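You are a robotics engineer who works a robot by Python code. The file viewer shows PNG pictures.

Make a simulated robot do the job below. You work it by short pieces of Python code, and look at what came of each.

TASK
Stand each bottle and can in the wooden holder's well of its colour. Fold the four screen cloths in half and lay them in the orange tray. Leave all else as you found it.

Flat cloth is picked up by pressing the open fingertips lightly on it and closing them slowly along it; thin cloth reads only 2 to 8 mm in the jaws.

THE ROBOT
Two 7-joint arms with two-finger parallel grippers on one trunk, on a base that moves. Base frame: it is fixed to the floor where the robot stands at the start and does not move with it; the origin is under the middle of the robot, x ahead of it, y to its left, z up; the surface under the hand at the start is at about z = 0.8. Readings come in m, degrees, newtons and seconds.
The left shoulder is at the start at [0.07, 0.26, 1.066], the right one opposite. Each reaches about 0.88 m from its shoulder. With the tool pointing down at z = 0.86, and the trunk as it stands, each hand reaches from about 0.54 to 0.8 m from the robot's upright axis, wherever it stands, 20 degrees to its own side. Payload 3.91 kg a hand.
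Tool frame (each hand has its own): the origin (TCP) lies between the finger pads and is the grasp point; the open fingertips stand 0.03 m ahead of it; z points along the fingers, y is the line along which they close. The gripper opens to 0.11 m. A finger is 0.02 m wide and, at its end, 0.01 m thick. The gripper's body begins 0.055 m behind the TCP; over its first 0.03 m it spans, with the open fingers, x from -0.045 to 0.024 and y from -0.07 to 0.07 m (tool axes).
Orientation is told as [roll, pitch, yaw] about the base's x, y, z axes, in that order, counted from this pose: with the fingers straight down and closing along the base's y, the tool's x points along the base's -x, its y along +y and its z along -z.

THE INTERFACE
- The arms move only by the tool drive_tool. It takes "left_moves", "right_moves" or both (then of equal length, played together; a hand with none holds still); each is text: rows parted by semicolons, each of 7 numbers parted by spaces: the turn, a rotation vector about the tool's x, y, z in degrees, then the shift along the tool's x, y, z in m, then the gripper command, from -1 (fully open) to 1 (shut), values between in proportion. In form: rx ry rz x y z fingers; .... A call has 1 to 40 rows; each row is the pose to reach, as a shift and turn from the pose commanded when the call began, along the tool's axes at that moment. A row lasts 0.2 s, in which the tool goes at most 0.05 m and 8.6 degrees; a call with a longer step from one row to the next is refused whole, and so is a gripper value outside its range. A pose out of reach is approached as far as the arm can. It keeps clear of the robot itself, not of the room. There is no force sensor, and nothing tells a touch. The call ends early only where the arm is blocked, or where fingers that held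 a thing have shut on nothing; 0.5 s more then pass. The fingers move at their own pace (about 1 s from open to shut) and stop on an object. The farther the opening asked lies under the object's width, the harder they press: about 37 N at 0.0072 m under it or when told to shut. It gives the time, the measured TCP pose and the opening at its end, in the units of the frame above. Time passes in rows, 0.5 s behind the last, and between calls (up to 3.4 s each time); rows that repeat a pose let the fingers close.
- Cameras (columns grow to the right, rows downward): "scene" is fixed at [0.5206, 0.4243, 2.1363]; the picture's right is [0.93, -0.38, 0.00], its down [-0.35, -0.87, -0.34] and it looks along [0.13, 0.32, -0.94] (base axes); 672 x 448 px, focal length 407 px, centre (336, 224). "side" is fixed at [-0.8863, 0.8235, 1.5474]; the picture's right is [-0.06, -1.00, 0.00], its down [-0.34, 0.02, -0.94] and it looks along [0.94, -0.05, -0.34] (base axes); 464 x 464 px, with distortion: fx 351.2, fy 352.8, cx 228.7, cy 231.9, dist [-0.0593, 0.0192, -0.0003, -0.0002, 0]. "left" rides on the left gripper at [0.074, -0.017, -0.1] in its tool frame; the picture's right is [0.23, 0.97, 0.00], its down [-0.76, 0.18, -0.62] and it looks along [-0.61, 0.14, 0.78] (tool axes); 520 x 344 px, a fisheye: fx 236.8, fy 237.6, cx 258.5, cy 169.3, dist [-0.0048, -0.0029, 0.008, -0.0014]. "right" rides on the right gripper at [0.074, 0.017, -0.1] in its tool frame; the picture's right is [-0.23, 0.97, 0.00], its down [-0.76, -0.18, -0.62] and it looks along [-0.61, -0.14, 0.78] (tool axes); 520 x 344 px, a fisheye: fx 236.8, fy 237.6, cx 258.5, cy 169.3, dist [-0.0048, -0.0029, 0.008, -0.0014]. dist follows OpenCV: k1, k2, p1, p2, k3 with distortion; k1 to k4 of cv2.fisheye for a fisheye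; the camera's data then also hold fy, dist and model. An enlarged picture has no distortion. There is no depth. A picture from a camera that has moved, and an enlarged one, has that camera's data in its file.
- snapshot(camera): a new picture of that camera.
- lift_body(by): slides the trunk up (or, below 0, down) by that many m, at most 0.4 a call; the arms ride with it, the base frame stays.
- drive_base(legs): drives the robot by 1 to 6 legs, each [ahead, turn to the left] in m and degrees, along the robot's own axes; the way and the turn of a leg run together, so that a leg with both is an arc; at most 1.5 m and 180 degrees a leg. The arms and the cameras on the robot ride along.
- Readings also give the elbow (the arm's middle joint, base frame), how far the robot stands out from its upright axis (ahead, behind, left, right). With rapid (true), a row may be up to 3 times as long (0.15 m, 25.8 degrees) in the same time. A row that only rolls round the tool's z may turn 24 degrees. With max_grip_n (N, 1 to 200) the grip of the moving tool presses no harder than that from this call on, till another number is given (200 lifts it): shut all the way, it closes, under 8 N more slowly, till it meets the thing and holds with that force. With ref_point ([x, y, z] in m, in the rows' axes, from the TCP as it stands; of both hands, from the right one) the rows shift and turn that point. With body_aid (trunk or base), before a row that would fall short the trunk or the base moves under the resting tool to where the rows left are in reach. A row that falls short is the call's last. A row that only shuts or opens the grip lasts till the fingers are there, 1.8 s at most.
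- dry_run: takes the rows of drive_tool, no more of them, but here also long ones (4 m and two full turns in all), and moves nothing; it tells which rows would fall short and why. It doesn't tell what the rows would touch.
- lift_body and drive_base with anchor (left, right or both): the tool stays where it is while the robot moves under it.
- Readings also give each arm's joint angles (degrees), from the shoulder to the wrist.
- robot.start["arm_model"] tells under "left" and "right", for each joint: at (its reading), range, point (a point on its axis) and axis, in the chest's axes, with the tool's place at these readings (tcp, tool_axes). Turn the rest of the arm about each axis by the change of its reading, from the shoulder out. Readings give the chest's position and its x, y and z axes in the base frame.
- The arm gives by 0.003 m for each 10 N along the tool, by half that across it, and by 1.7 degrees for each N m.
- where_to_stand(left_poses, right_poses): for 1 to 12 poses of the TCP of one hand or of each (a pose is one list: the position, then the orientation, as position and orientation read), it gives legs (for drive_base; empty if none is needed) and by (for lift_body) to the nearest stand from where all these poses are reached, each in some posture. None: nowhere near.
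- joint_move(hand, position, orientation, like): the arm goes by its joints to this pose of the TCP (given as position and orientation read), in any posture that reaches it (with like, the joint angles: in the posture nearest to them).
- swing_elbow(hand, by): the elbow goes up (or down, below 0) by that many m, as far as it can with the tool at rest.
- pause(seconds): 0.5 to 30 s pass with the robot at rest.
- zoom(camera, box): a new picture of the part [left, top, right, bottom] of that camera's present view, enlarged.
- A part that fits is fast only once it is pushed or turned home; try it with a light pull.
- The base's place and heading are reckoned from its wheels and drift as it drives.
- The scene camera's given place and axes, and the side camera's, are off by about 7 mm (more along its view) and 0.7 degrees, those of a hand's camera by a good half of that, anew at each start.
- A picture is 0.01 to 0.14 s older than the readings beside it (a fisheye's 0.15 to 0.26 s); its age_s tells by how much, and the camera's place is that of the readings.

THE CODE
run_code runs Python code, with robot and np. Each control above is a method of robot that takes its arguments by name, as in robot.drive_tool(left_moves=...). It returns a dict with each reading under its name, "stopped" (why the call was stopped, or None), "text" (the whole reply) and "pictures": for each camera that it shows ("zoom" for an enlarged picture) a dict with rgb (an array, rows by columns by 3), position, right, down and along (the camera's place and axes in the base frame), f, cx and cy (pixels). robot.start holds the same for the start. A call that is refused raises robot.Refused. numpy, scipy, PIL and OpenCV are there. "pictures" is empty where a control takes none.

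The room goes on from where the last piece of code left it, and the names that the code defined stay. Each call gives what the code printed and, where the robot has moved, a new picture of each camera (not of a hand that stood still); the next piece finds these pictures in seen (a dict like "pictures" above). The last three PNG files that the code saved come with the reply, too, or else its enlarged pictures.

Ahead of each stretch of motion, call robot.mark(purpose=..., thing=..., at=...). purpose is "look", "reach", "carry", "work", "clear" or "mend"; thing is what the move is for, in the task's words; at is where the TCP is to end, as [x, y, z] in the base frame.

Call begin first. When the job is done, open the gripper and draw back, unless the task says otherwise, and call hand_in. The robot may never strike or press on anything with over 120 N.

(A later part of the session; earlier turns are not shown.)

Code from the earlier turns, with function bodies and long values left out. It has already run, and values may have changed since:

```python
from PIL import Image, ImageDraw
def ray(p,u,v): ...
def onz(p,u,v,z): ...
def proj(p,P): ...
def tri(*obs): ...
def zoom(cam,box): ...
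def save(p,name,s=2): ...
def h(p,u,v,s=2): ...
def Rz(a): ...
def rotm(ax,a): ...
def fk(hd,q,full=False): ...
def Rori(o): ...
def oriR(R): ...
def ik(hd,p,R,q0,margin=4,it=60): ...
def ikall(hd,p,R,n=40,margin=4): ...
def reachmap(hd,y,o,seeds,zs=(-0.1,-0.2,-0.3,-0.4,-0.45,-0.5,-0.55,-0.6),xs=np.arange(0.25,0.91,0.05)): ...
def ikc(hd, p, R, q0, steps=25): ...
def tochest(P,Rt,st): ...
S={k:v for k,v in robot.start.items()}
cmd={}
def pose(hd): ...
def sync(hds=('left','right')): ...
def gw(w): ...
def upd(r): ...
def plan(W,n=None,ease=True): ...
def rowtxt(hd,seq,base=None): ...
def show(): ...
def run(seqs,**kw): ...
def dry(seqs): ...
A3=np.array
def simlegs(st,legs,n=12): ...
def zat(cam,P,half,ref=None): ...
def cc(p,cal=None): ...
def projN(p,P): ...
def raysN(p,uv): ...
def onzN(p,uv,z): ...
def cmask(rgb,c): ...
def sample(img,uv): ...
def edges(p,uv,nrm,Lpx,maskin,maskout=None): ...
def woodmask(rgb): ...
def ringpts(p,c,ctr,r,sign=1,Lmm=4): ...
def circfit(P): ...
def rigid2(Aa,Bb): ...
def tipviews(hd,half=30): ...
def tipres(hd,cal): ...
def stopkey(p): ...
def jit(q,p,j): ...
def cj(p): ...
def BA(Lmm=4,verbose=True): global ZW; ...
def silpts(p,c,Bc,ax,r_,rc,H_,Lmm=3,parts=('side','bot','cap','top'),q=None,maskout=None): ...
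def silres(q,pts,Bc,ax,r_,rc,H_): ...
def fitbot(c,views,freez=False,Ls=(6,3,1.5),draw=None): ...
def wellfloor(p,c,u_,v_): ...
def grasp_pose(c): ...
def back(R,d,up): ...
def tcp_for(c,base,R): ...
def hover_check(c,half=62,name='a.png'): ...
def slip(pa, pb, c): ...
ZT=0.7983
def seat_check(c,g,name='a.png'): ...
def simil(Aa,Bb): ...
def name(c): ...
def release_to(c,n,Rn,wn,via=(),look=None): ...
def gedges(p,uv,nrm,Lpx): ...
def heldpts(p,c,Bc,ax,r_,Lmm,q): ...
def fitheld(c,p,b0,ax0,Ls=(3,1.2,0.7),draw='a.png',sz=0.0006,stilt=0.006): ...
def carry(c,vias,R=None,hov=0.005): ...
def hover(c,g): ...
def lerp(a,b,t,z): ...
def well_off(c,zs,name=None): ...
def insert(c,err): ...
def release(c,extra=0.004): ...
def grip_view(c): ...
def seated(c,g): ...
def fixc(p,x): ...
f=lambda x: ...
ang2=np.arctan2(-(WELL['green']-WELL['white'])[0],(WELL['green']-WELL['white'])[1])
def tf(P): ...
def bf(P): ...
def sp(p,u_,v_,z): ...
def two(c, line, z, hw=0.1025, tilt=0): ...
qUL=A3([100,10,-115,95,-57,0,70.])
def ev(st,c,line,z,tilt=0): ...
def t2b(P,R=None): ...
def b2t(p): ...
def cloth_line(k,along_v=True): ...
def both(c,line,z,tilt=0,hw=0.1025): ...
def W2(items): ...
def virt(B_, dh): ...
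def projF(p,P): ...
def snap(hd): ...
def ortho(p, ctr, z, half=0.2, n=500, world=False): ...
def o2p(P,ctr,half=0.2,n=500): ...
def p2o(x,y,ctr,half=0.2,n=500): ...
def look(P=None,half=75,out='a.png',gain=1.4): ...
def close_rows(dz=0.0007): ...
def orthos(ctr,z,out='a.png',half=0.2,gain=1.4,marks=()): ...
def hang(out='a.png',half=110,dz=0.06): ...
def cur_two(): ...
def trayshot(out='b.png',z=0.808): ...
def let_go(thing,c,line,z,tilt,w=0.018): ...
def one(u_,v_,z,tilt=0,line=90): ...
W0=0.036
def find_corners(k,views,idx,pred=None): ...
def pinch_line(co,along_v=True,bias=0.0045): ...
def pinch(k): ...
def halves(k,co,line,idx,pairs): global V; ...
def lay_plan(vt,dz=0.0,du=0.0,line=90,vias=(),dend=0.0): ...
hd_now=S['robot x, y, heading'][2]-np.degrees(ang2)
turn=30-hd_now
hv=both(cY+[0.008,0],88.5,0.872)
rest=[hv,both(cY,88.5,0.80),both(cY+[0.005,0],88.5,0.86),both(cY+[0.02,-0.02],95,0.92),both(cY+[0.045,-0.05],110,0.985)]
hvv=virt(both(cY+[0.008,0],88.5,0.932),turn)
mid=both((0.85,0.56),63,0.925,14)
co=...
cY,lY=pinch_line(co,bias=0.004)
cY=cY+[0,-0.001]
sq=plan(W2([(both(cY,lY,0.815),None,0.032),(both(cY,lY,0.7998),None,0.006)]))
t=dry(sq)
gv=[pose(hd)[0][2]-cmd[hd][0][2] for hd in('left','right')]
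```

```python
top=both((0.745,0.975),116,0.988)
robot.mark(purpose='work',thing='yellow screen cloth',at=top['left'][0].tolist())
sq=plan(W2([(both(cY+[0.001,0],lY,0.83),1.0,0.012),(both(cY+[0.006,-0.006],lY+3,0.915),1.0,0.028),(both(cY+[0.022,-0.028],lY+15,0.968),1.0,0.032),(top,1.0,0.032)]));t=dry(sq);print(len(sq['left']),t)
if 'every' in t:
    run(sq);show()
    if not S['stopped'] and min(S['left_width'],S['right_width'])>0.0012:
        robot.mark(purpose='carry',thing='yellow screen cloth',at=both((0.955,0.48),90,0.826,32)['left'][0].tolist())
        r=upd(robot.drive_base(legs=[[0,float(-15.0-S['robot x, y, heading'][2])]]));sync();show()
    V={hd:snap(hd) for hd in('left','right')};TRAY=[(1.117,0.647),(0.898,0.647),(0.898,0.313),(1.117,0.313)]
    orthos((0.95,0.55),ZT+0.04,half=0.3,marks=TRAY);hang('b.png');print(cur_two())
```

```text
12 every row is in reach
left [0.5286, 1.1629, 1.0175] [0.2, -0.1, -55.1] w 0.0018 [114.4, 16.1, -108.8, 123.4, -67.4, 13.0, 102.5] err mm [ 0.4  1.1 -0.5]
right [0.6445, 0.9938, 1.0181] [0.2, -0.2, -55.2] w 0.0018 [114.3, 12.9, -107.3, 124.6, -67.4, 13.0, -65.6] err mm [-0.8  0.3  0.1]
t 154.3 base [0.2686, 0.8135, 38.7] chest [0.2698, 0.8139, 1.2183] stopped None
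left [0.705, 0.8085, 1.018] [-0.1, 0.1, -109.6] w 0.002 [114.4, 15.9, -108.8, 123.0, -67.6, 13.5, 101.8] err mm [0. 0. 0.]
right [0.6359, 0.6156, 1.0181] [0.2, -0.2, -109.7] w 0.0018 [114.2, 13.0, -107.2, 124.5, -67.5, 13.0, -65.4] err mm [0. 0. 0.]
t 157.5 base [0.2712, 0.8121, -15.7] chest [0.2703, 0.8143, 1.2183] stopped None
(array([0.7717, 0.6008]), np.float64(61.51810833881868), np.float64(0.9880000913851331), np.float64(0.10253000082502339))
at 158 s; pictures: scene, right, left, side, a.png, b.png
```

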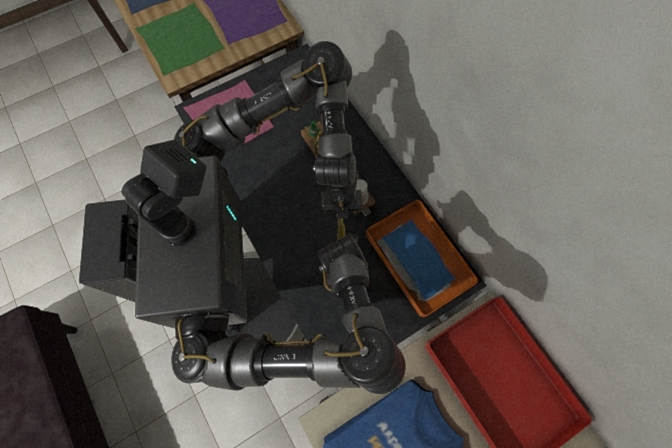

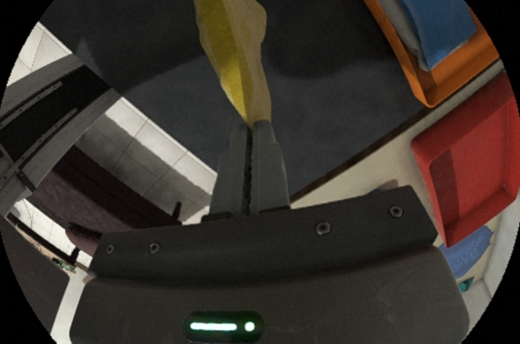

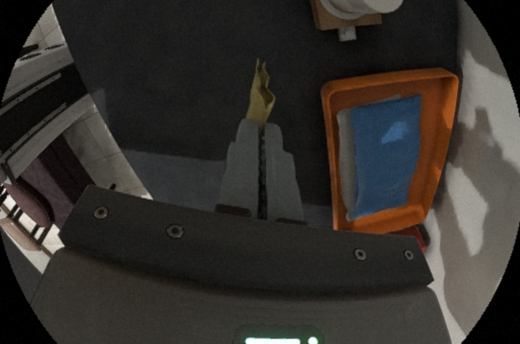

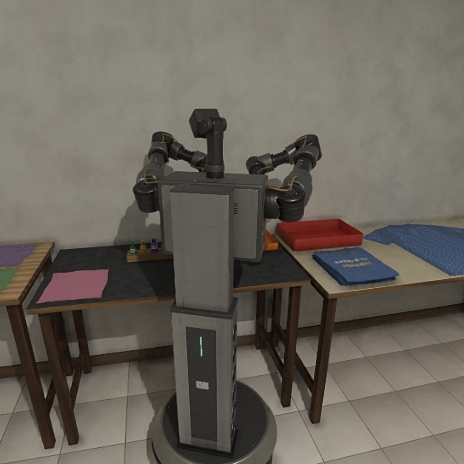

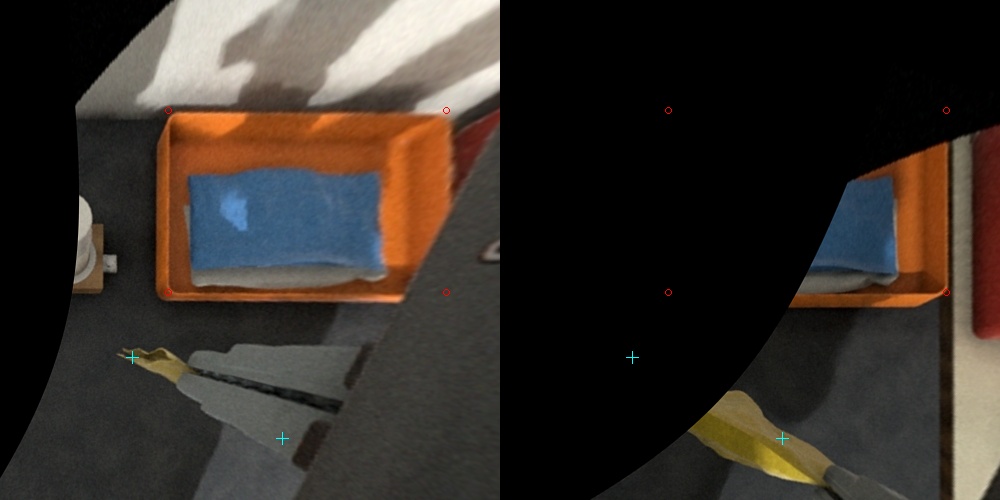

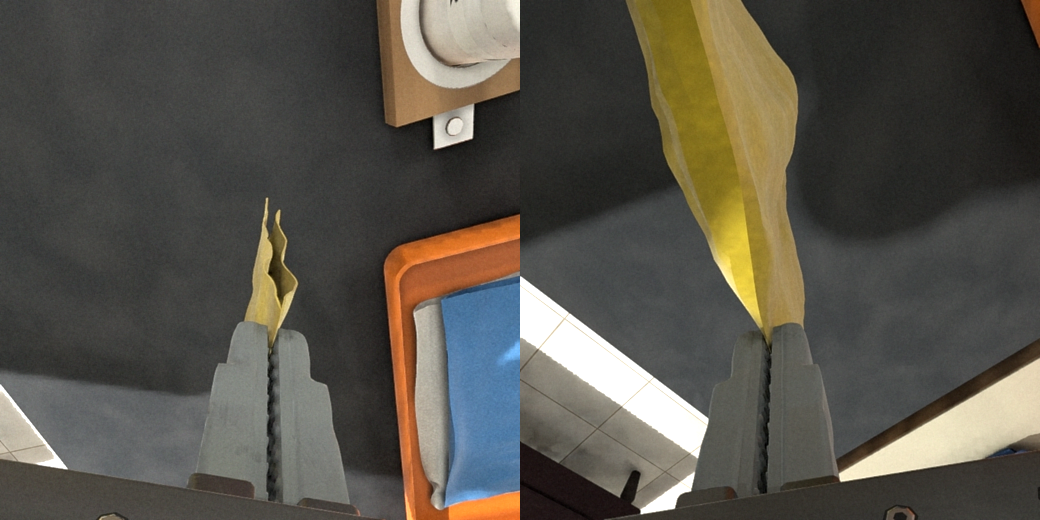

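```python
sq=lay_plan(0.48,dz=0.003,du=0.003,dend=0.005,vias=[(both((0.915,0.515),80,0.99,10),1.0,0.035)]);t=dry(sq);print(len(sq['left']),t)
if 'every' in t:
    run(sq);show();trayshot();hang(dz=0.0,half=125)
```

```text
28 every row is in reach
left [0.8346, 0.719, 0.8539] [32.1, 0.0, -81.3] w 0.002 [92.6, -6.5, -124.2, 87.1, -71.7, -23.9, 121.3] err mm [-0.2  0.   0.5]
right [0.8664, 0.516, 0.8531] [31.8, 0.2, -81.3] w 0.0018 [92.5, 18.5, -125.9, 86.0, -31.5, -17.0, -138.6] err mm [ 0.2 -0.4 -0.3]
t 164.0 base [0.2712, 0.8121, -15.7] chest [0.2701, 0.8135, 1.2181] stopped None
at 164 s; pictures: scene, right, left, side, b.png, a.png
```

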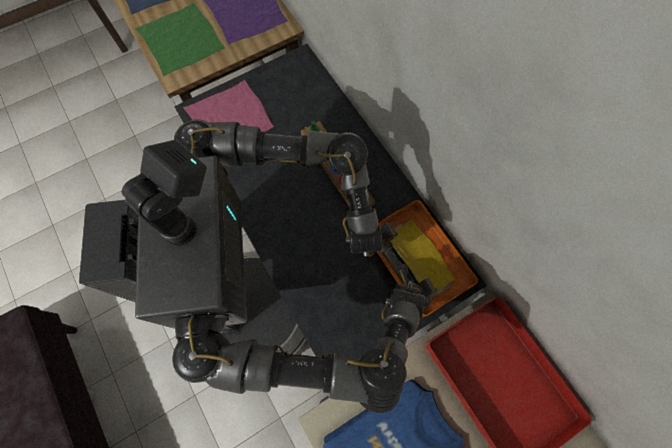

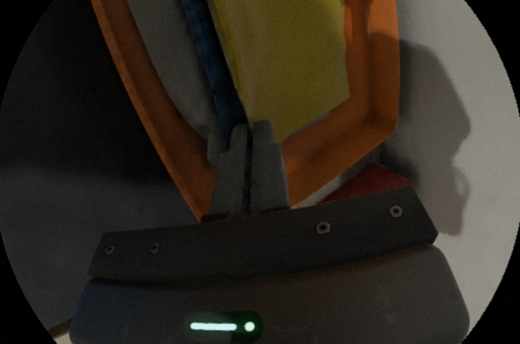

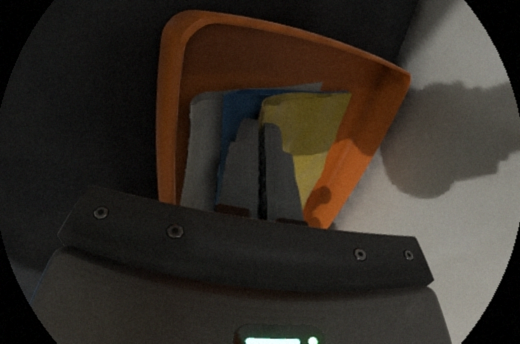

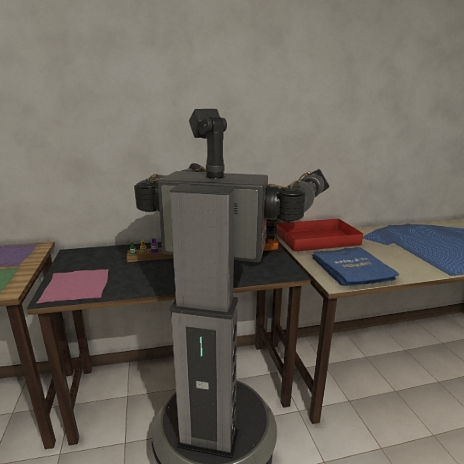

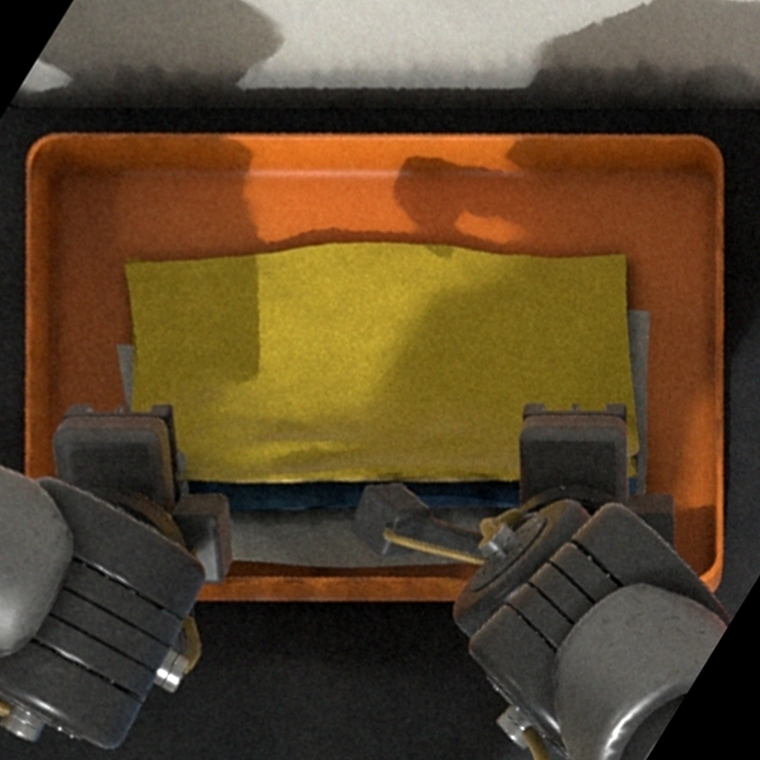

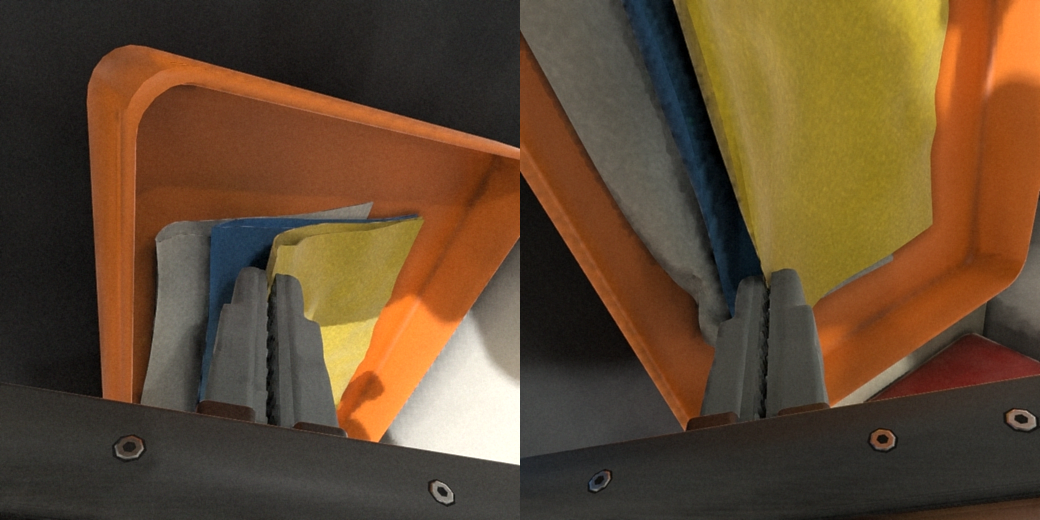

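```python
let_go('yellow screen cloth',(0.951,0.48),90,0.828,32)
cP,lP=cloth_line('pink',along_v=False);hd_now=S['robot x, y, heading'][2]-np.degrees(ang2);print(cP,lP,hd_now)
bt=b2t(np.r_[S['robot x, y, heading'][:2],0]);print(bt)
def ev2(st,c,line,z,hw):
    s=[];el=[]
    for hd,(P,Rt),q0 in zip(('left','right'),two(c,line,z,hw),(qUL,A3([100,10,-115,60,-57,0,-130.]))):
        p,R=tochest(P,Rt,st);q,e,mg=ikc(hd,p,R,q0,12);s.append((round(mg) if e<1e-3 else -round(e,3),np.round(q).astype(int).tolist()));el.append(round(st[0]+(Rz(np.radians(st[2]))@fk(hd,q,True)[2][3])[0],2))
    return s,el
for hh in(62,66,70,74):
    for z in(0.80,0.93): print(hh,z,ev2((bt[0],bt[1],hh,1.218),cP+[0,0.004],lP,z,0.108))
for st in((0.45,0.86,50),(0.44,0.90,55),(0.43,0.93,60)):
    for z in(0.80,0.93): print(st,z,ev2((*st,1.218),cP,88.5,z,0.1025))
```

```text
left [0.804, 0.7133, 0.9124] [32.1, 0.0, -81.3] w 0.0179 [102.2, -9.4, -123.9, 97.4, -73.9, -16.9, 131.7] err mm [ 0.7 -0.8 -0.4]
right [0.8345, 0.5109, 0.912] [32.2, 0.0, -81.3] w 0.0178 [100.0, 23.4, -124.5, 98.9, -37.1, -19.7, -133.2] err mm [-0.3 -0.6 -0.8]
t 165.8 base [0.2712, 0.8121, -15.7] chest [0.2707, 0.8133, 1.2186] stopped None
[0.7029 1.3215] 178.03511669057997 -24.517441371683667
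[0.3925 0.7609 0.    ]
62 0.8 ([(22, [89, 2, -120, 64, -62, 12, 91]), (np.float64(-0.009), [83, -13, -145, 22, -54, 44, -153])], [np.float64(0.39), np.float64(0.74)])
62 0.93 ([(21, [106, 3, -123, 75, -63, 23, 99]), (3, [98, -12, -144, 31, -62, 50, -154])], [np.float64(0.37), np.float64(0.74)])
66 0.8 ([(18, [88, -5, -122, 56, -62, 15, 87]), (8, [85, -6, -139, 27, -57, 38, -154])], [np.float64(0.39), np.float64(0.75)])
66 0.93 ([(20, [105, -3, -123, 68, -63, 26, 95]), (13, [101, -1, -134, 45, -64, 39, -151])], [np.float64(0.38), np.float64(0.78)])
70 0.8 ([(10, [87, -13, -124, 46, -63, 20, 83]), (16, [88, 4, -131, 42, -58, 27, -151])], [np.float64(0.4), np.float64(0.79)])
70 0.93 ([(13, [104, -10, -125, 60, -63, 30, 91]), (16, [103, 7, -131, 55, -64, 33, -148])], [np.float64(0.38), np.float64(0.81)])
74 0.8 ([(np.float64(-0.001), [87, -21, -134, 39, -57, 30, 85]), (22, [89, 13, -125, 51, -60, 20, -150])], [np.float64(0.41), np.float64(0.82)])
74 0.93 ([(6, [103, -17, -127, 51, -64, 35, 87]), (18, [105, 15, -129, 63, -64, 28, -144])], [np.float64(0.39), np.float64(0.83)])
(0.45, 0.86, 50) 0.8 ([(23, [90, 12, -120, 71, -61, 9, 10]), (13, [90, -10, -118, 90, -62, 1, -29])], [np.float64(0.49), np.float64(0.86)])
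(0.45, 0.86, 50) 0.93 ([(22, [108, 13, -125, 82, -61, 21, 17]), (15, [109, -8, -114, 100, -61, 14, -21])], [np.float64(0.48), np.float64(0.86)])
(0.44, 0.9, 55) 0.8 ([(24, [90, 2, -122, 69, -60, 11, 13]), (22, [92, -1, -120, 105, -61, -6, -20])], [np.float64(0.49), np.float64(0.88)])
(0.44, 0.9, 55) 0.93 ([(23, [107, 4, -123, 80, -61, 22, 20]), (23, [112, 0, -117, 115, -57, 9, -11])], [np.float64(0.48), np.float64(0.88)])
(0.43, 0.93, 60) 0.8 ([(16, [89, -7, -119, 63, -63, 12, 12]), (24, [92, 7, -122, 117, -60, -12, -13])], [np.float64(0.49), np.float64(0.9)])
(0.43, 0.93, 60) 0.93 ([(17, [107, -6, -122, 75, -61, 24, 21]), (17, [113, 8, -119, 127, -57, 4, -4])], [np.float64(0.48), np.float64(0.89)])
at 166 s; pictures: scene, right, left, side
```

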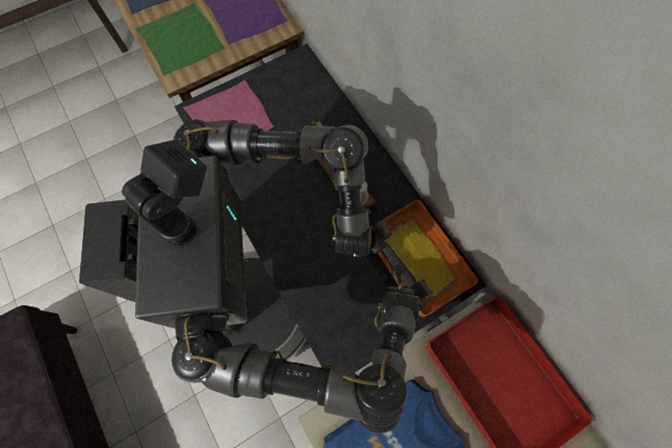

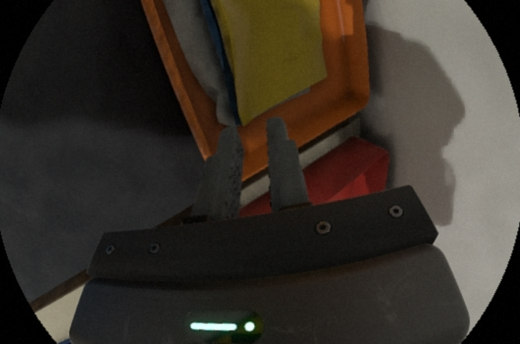

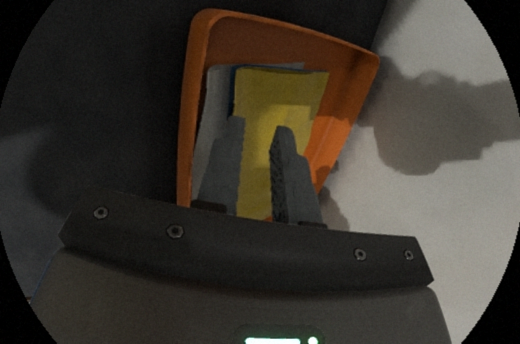

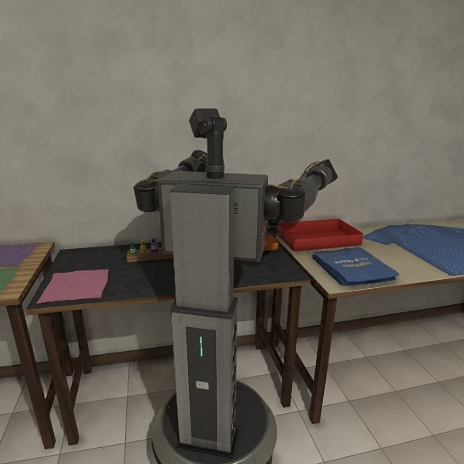

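```python
turn=68.3-hd_now;HW=0.108
hv=both(cP+[0,-0.004],lP,0.875,0,HW);mid=both(cP+[-0.035,-0.075],lP+0.5,0.95,0,HW)
rest=[mid,hv,both(cP+[0,0.004],lP,0.80,0,HW),both(cP+[0,0.002],lP,0.86,0,HW),both(cP+[-0.01,-0.02],lP,0.92,0,HW),both(cP+[-0.06,-0.1],172,0.975,0,HW),both((0.555,1.15),162,0.99,0,HW)]
t=dry({h_:[(*virt(B_,turn)[h_],0) for B_ in rest] for h_ in('left','right')});print(turn,t)
mv=virt(mid,turn);print([(b2t(mv[h_][0]),np.linalg.norm((b2t(mv[h_][0])-bt)[:2])) for h_ in mv])
```

```text
92.81744137168366 every row is in reach
[(array([0.872 , 0.5697, 0.98  ]), np.float64(0.5162706924062727)), (array([0.8559, 0.3543, 0.98  ]), np.float64(0.6165203615209808))]
at 166 s; pictures: scene, side
```

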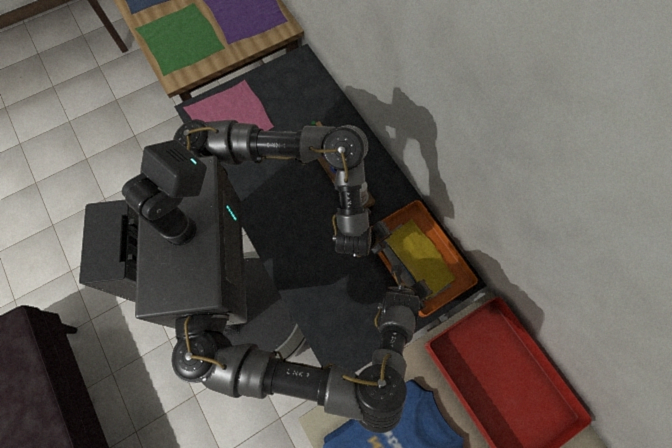

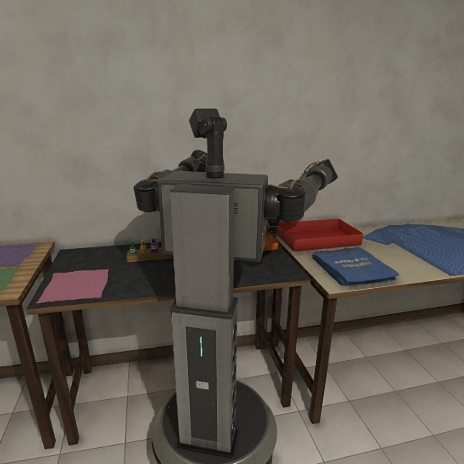

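```python
robot.mark(purpose='reach',thing='pink screen cloth',at=both(cP,lP,ZT,0,HW)['left'][0].tolist())
run(plan(W2([(mv,gw(W0),0.04)])))
print(S['stands out'])
r=upd(robot.drive_base(legs=[[0,float(turn)]]));sync();show()
if not r['stopped']:
    sq=plan(W2([(hv,gw(W0),0.035)]));t=dry(sq);print(len(sq['left']),t)
    if 'every' in t:
        run(sq);show()
        V={hd:snap(hd) for hd in('left','right')};co=find_corners('pink',V,{'left':(0,3),'right':(1,2)});trayshot()
```

```text
[0.65, 0.28, 0.33, 0.42]
left [0.3576, 1.3245, 0.9807] [-0.1, -0.1, 8.0] w 0.0349 [106.8, 0.9, -111.6, 89.6, -68.7, 17.0, 108.9] err mm [0. 0. 0.]
right [0.5718, 1.3539, 0.9783] [0.0, 0.0, 7.8] w 0.0349 [110.1, 15.4, -125.1, 84.6, -62.3, 21.9, -131.5] err mm [0. 0. 0.]
t 172.4 base [0.2703, 0.816, 77.8] chest [0.2696, 0.814, 1.2175] stopped None
6 every row is in reach
left [0.3858, 1.3964, 0.9052] [0.1, 0.0, 7.0] w 0.0349 [97.5, -8.1, -121.4, 61.3, -64.1, 21.5, 91.6] err mm [ 0.4 -0.4  0.2]
right [0.6002, 1.4225, 0.9051] [0.2, 0.0, 6.8] w 0.0349 [99.0, 6.5, -133.5, 56.2, -57.1, 29.9, -143.8] err mm [ 0.4 -0.1  0.1]
t 174.1 base [0.2703, 0.816, 77.8] chest [0.2699, 0.814, 1.2176] stopped None
0 [0.5779 1.4473] vs [0.5729 1.4532] mm [ 4.9 -5.8]
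1 [0.8375 1.4393] vs [0.8379 1.443 ] mm [-0.4 -3.7]
2 [0.8335 1.1877] vs [0.8324 1.191 ] mm [ 1.1 -3.3]
3 [0.5714 1.1917] vs [0.5682 1.199 ] mm [ 3.3 -7.2]
at 174 s; pictures: scene, right, left, side, a.png, b.png
```

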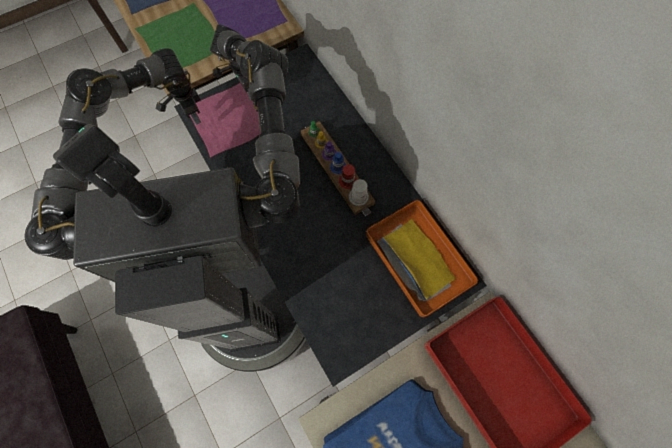

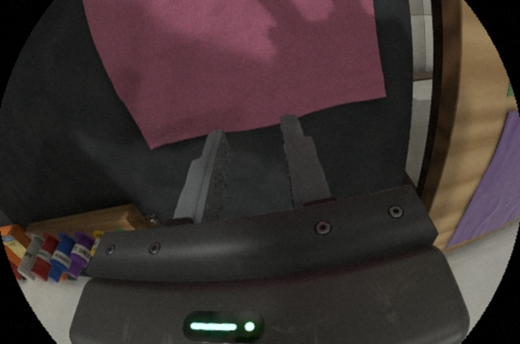

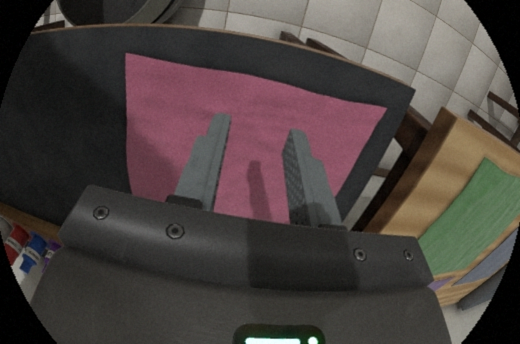

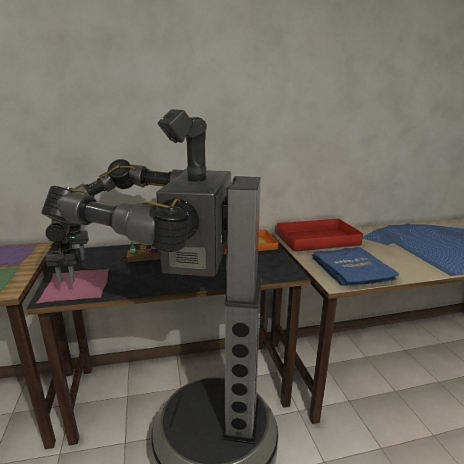

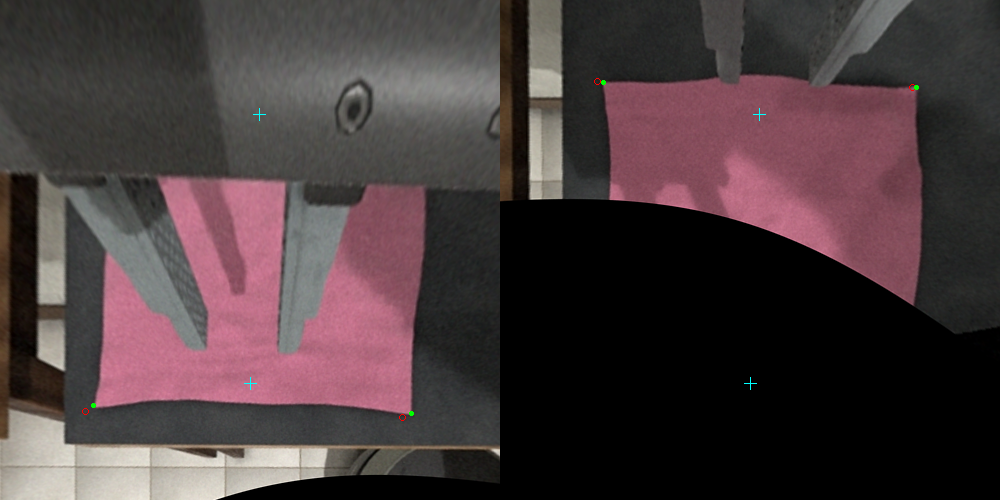

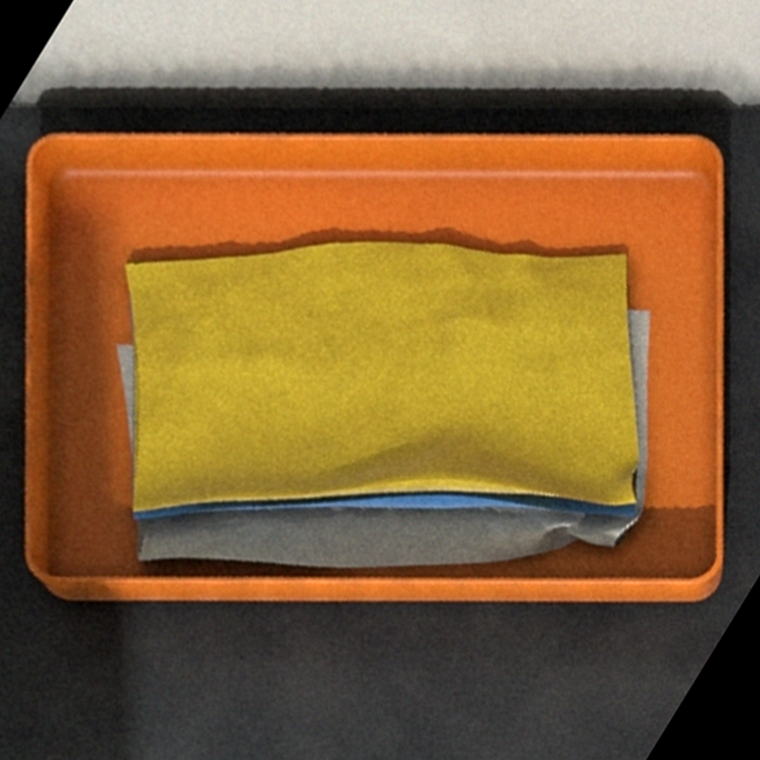

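```python
cP,lP=pinch_line(co,along_v=False,bias=0.003);cP=cP+[0.005,0];HW=0.107;print(cP,lP)
sq=plan(W2([(both(cP,lP,0.814,0,HW),None,0.026),(both(cP,lP,0.7998,0,HW),None,0.006)]));t=dry(sq);print(len(sq['left']),t)
if 'every' in t:
    run(sq);show()
    gv=[pose(hd)[0][2]-cmd[hd][0][2] for hd in('left','right')]
    if min(gv)>0.0007:
        pinch('pink');halves('pink',co,lP,{'left':(0,3),'right':(1,2)},{'left':(3,0),'right':(2,1)})
```

```text
line 178.67526968240793 178.8186489834485 width 0.26091244940367564
[0.7101 1.3195] 178.7469593329282
7 every row is in reach
left [0.3937, 1.3988, 0.8312] [0.1, -0.1, 7.6] w 0.0349 [88.5, -12.2, -125.7, 50.2, -60.4, 20.4, 88.2] err mm [0.3 0.1 1.4]
right [0.6062, 1.4268, 0.831] [0.1, 0.0, 7.7] w 0.0349 [90.0, 3.4, -137.7, 45.8, -51.6, 31.0, -146.5] err mm [ 0.7 -0.1  1.2]
t 175.6 base [0.2703, 0.816, 77.8] chest [0.2699, 0.8132, 1.2177] stopped None
left [0.3941, 1.3982, 0.8312] [0.1, -0.2, 7.5] w 0.0018 [88.5, -12.1, -125.5, 50.4, -60.4, 20.2, 88.2] err mm [ 0.7 -0.5  1.4]
right [0.6059, 1.4263, 0.831] [0.1, -0.1, 7.8] w 0.0071 [90.0, 3.4, -137.6, 46.2, -51.7, 30.7, -146.3] err mm [ 0.4 -0.6  1.2]
t 182.8 base [0.2703, 0.816, 77.8] chest [0.2698, 0.8133, 1.2176] stopped None
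0 [0.5747 1.4369] vs [0.5775 1.4314] mm [-2.9  5.6]
1 [0.8367 1.4329] vs [0.8371 1.4233] mm [-0.5  9.6]
2 [0.8375 1.2054] vs [0.8338 1.2037] mm [3.7 1.6]
3 [0.5738 1.2078] vs [0.5718 1.2077] mm [2.1 0. ]
left under half 114.1  top half 115.0  sideways 4.2 mm
right under half 110.7  top half 116.7  sideways 5.8 mm
at 183 s; pictures: scene, right, left, side, a.png, b.png
```

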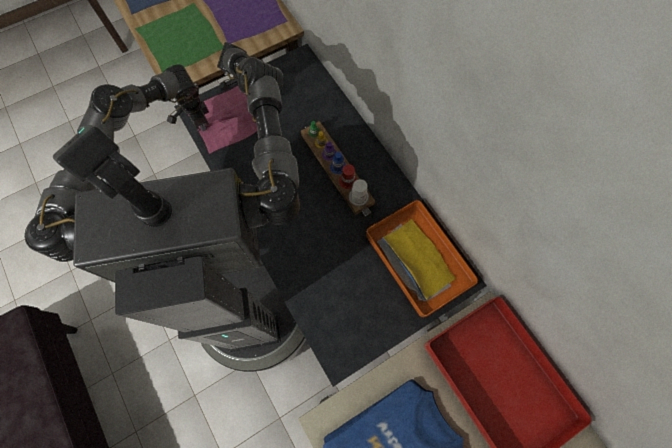

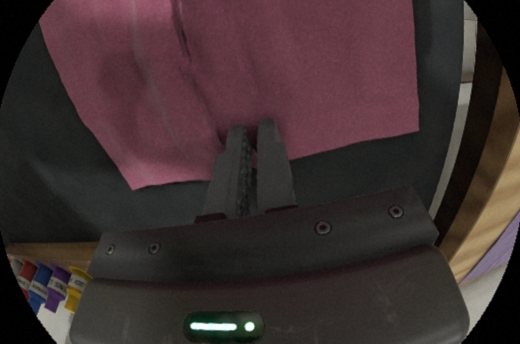

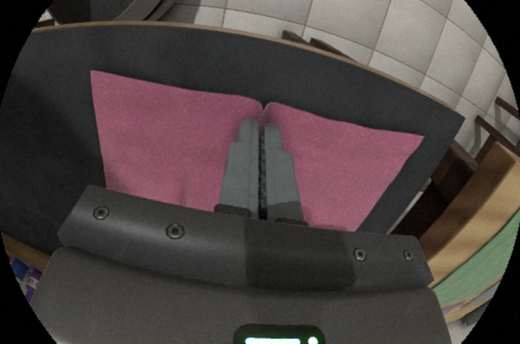

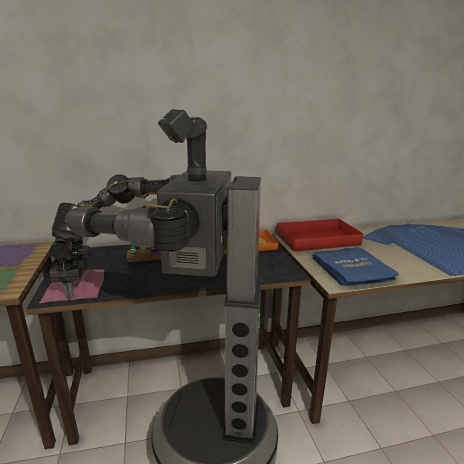

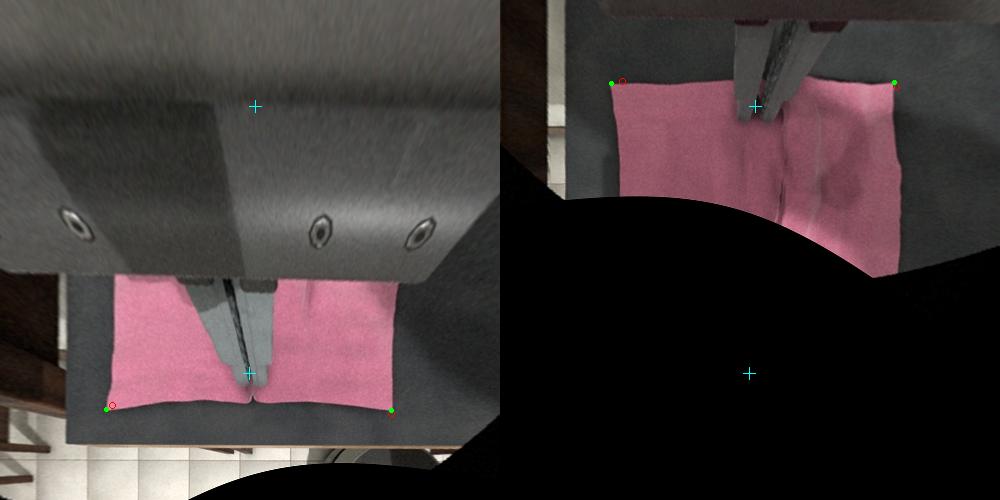

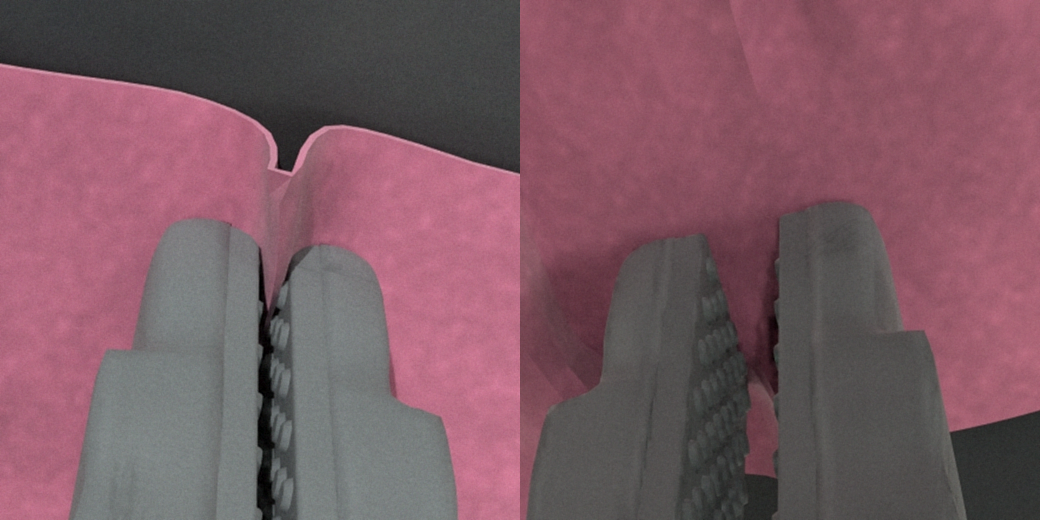

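```python
p,R=pose('right')
za=zat('right',p+R[:,2]*0.03,28);zb=zat('right',p+R[:,2]*0.03+R[:,0]*0.03,85)
Image.fromarray(np.hstack([np.clip(z['rgb']*1.9,0,255).astype(np.uint8) for z in(za,zb)])).save('a.png')
zs_=zoom('scene',[190,70,275,155]);save(zs_,'b.png',1)
save(zoom('side',[35,240,115,320]),'c.png',2)
```

```text
at 183 s; pictures: a.png, b.png, c.png
```

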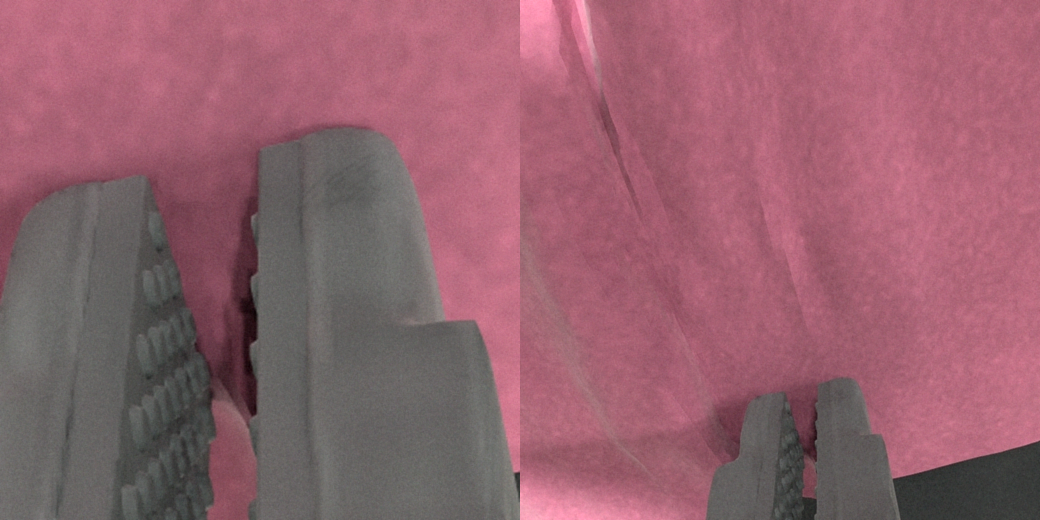

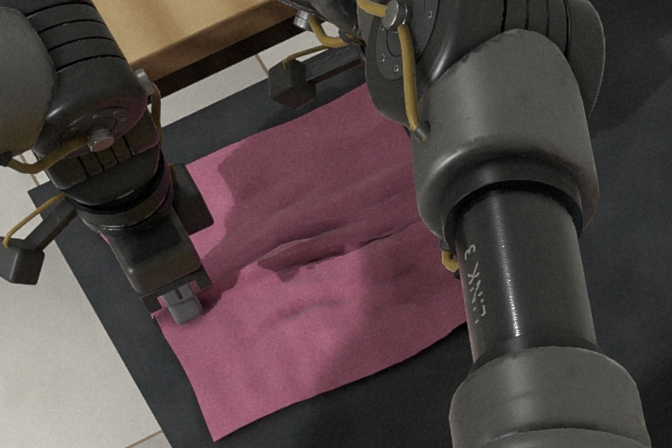

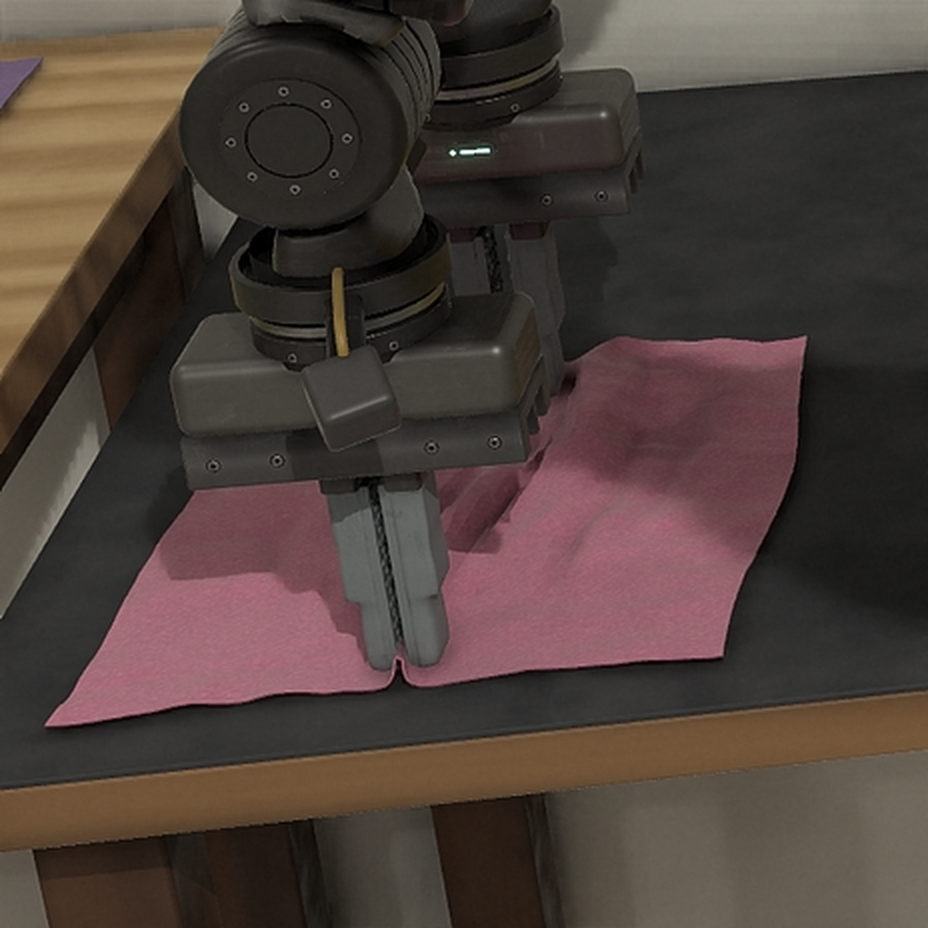

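```python
robot.mark(purpose='work',thing='pink screen cloth',at=both(cP,lP,0.832,0,HW)['left'][0].tolist())
run(plan(W2([(both(cP,lP,0.832,0,HW),1.0,0.009)])));show()
p,R=pose('right')
za=zat('right',p+R[:,2]*0.03,35);zb=zat('right',p+R[:,2]*0.05+R[:,0]*0.02,110)
Image.fromarray(np.hstack([np.clip(z['rgb']*1.6,0,255).astype(np.uint8) for z in(za,zb)])).save('a.png')
save(zoom('side',[35,240,115,320]),'c.png',2)
```

```text
left [0.3937, 1.3988, 0.8622] [0.0, -0.1, 7.5] w 0.0018 [91.9, -10.7, -123.0, 54.1, -62.9, 20.3, 89.0] err mm [0.3 0.1 0.2]
right [0.6056, 1.427, 0.862] [0.1, -0.1, 7.8] w 0.0017 [93.9, 4.6, -136.4, 50.2, -53.6, 30.6, -145.7] err mm [0.1 0.1 0. ]
t 184.7 base [0.2703, 0.816, 77.8] chest [0.2702, 0.8139, 1.2176] stopped None
at 185 s; pictures: scene, right, left, side, a.png, c.png
```

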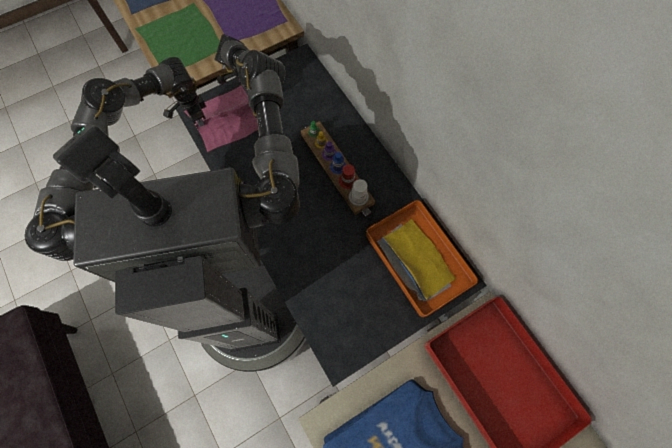

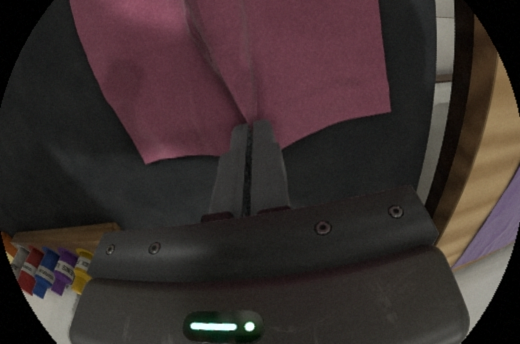

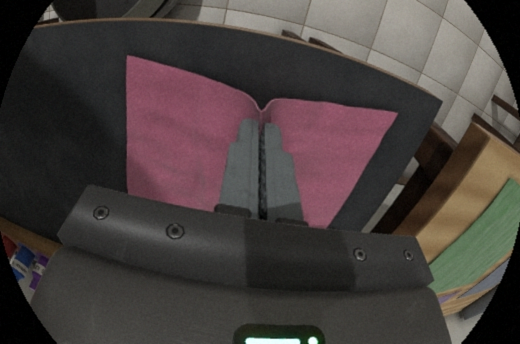

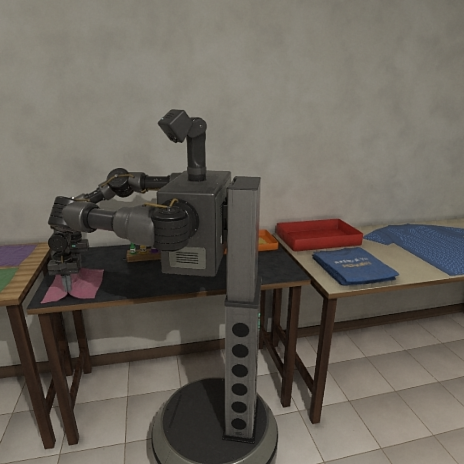

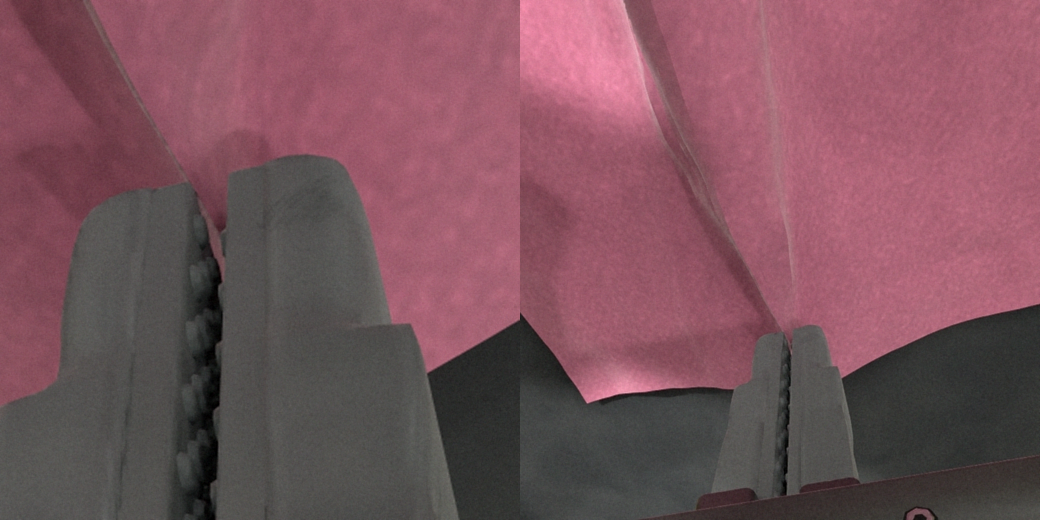

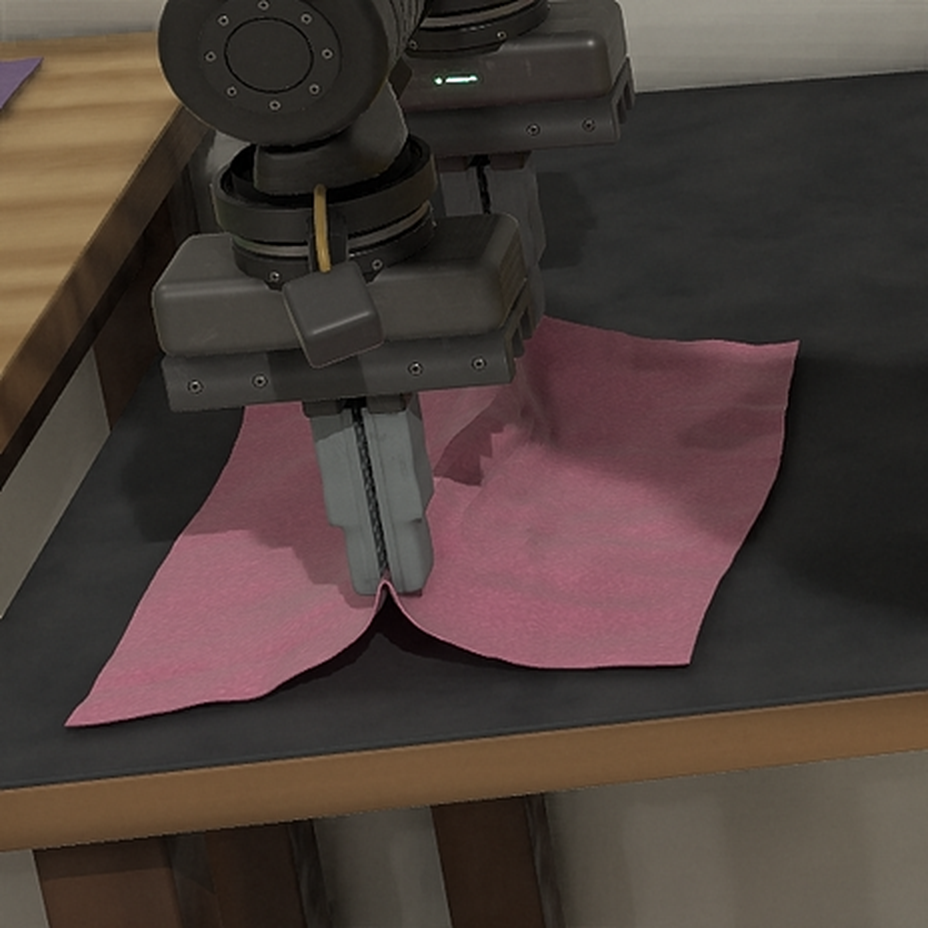

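```python
halves('pink',{i:co[i]-np.sign(co[i][1]-1.317)*A3([0,0.006]) for i in co},lP,{'left':(0,3),'right':(1,2)},{'left':(3,0),'right':(2,1)})
```

```text
0 [0.5738 1.4297] vs [0.5775 1.4254] mm [-3.7  4.4]
1 [0.8343 1.4257] vs [0.8371 1.4173] mm [-2.9  8.4]
2 [0.8335 1.2086] vs [0.8338 1.2097] mm [-0.3 -1.2]
3 [0.5714 1.219 ] vs [0.5718 1.2137] mm [-0.3  5.3]
left under half 103.6  top half 107.1  sideways 2.2 mm
right under half 108.4  top half 108.7  sideways 3.9 mm
at 185 s; pictures: a.png, b.png
```

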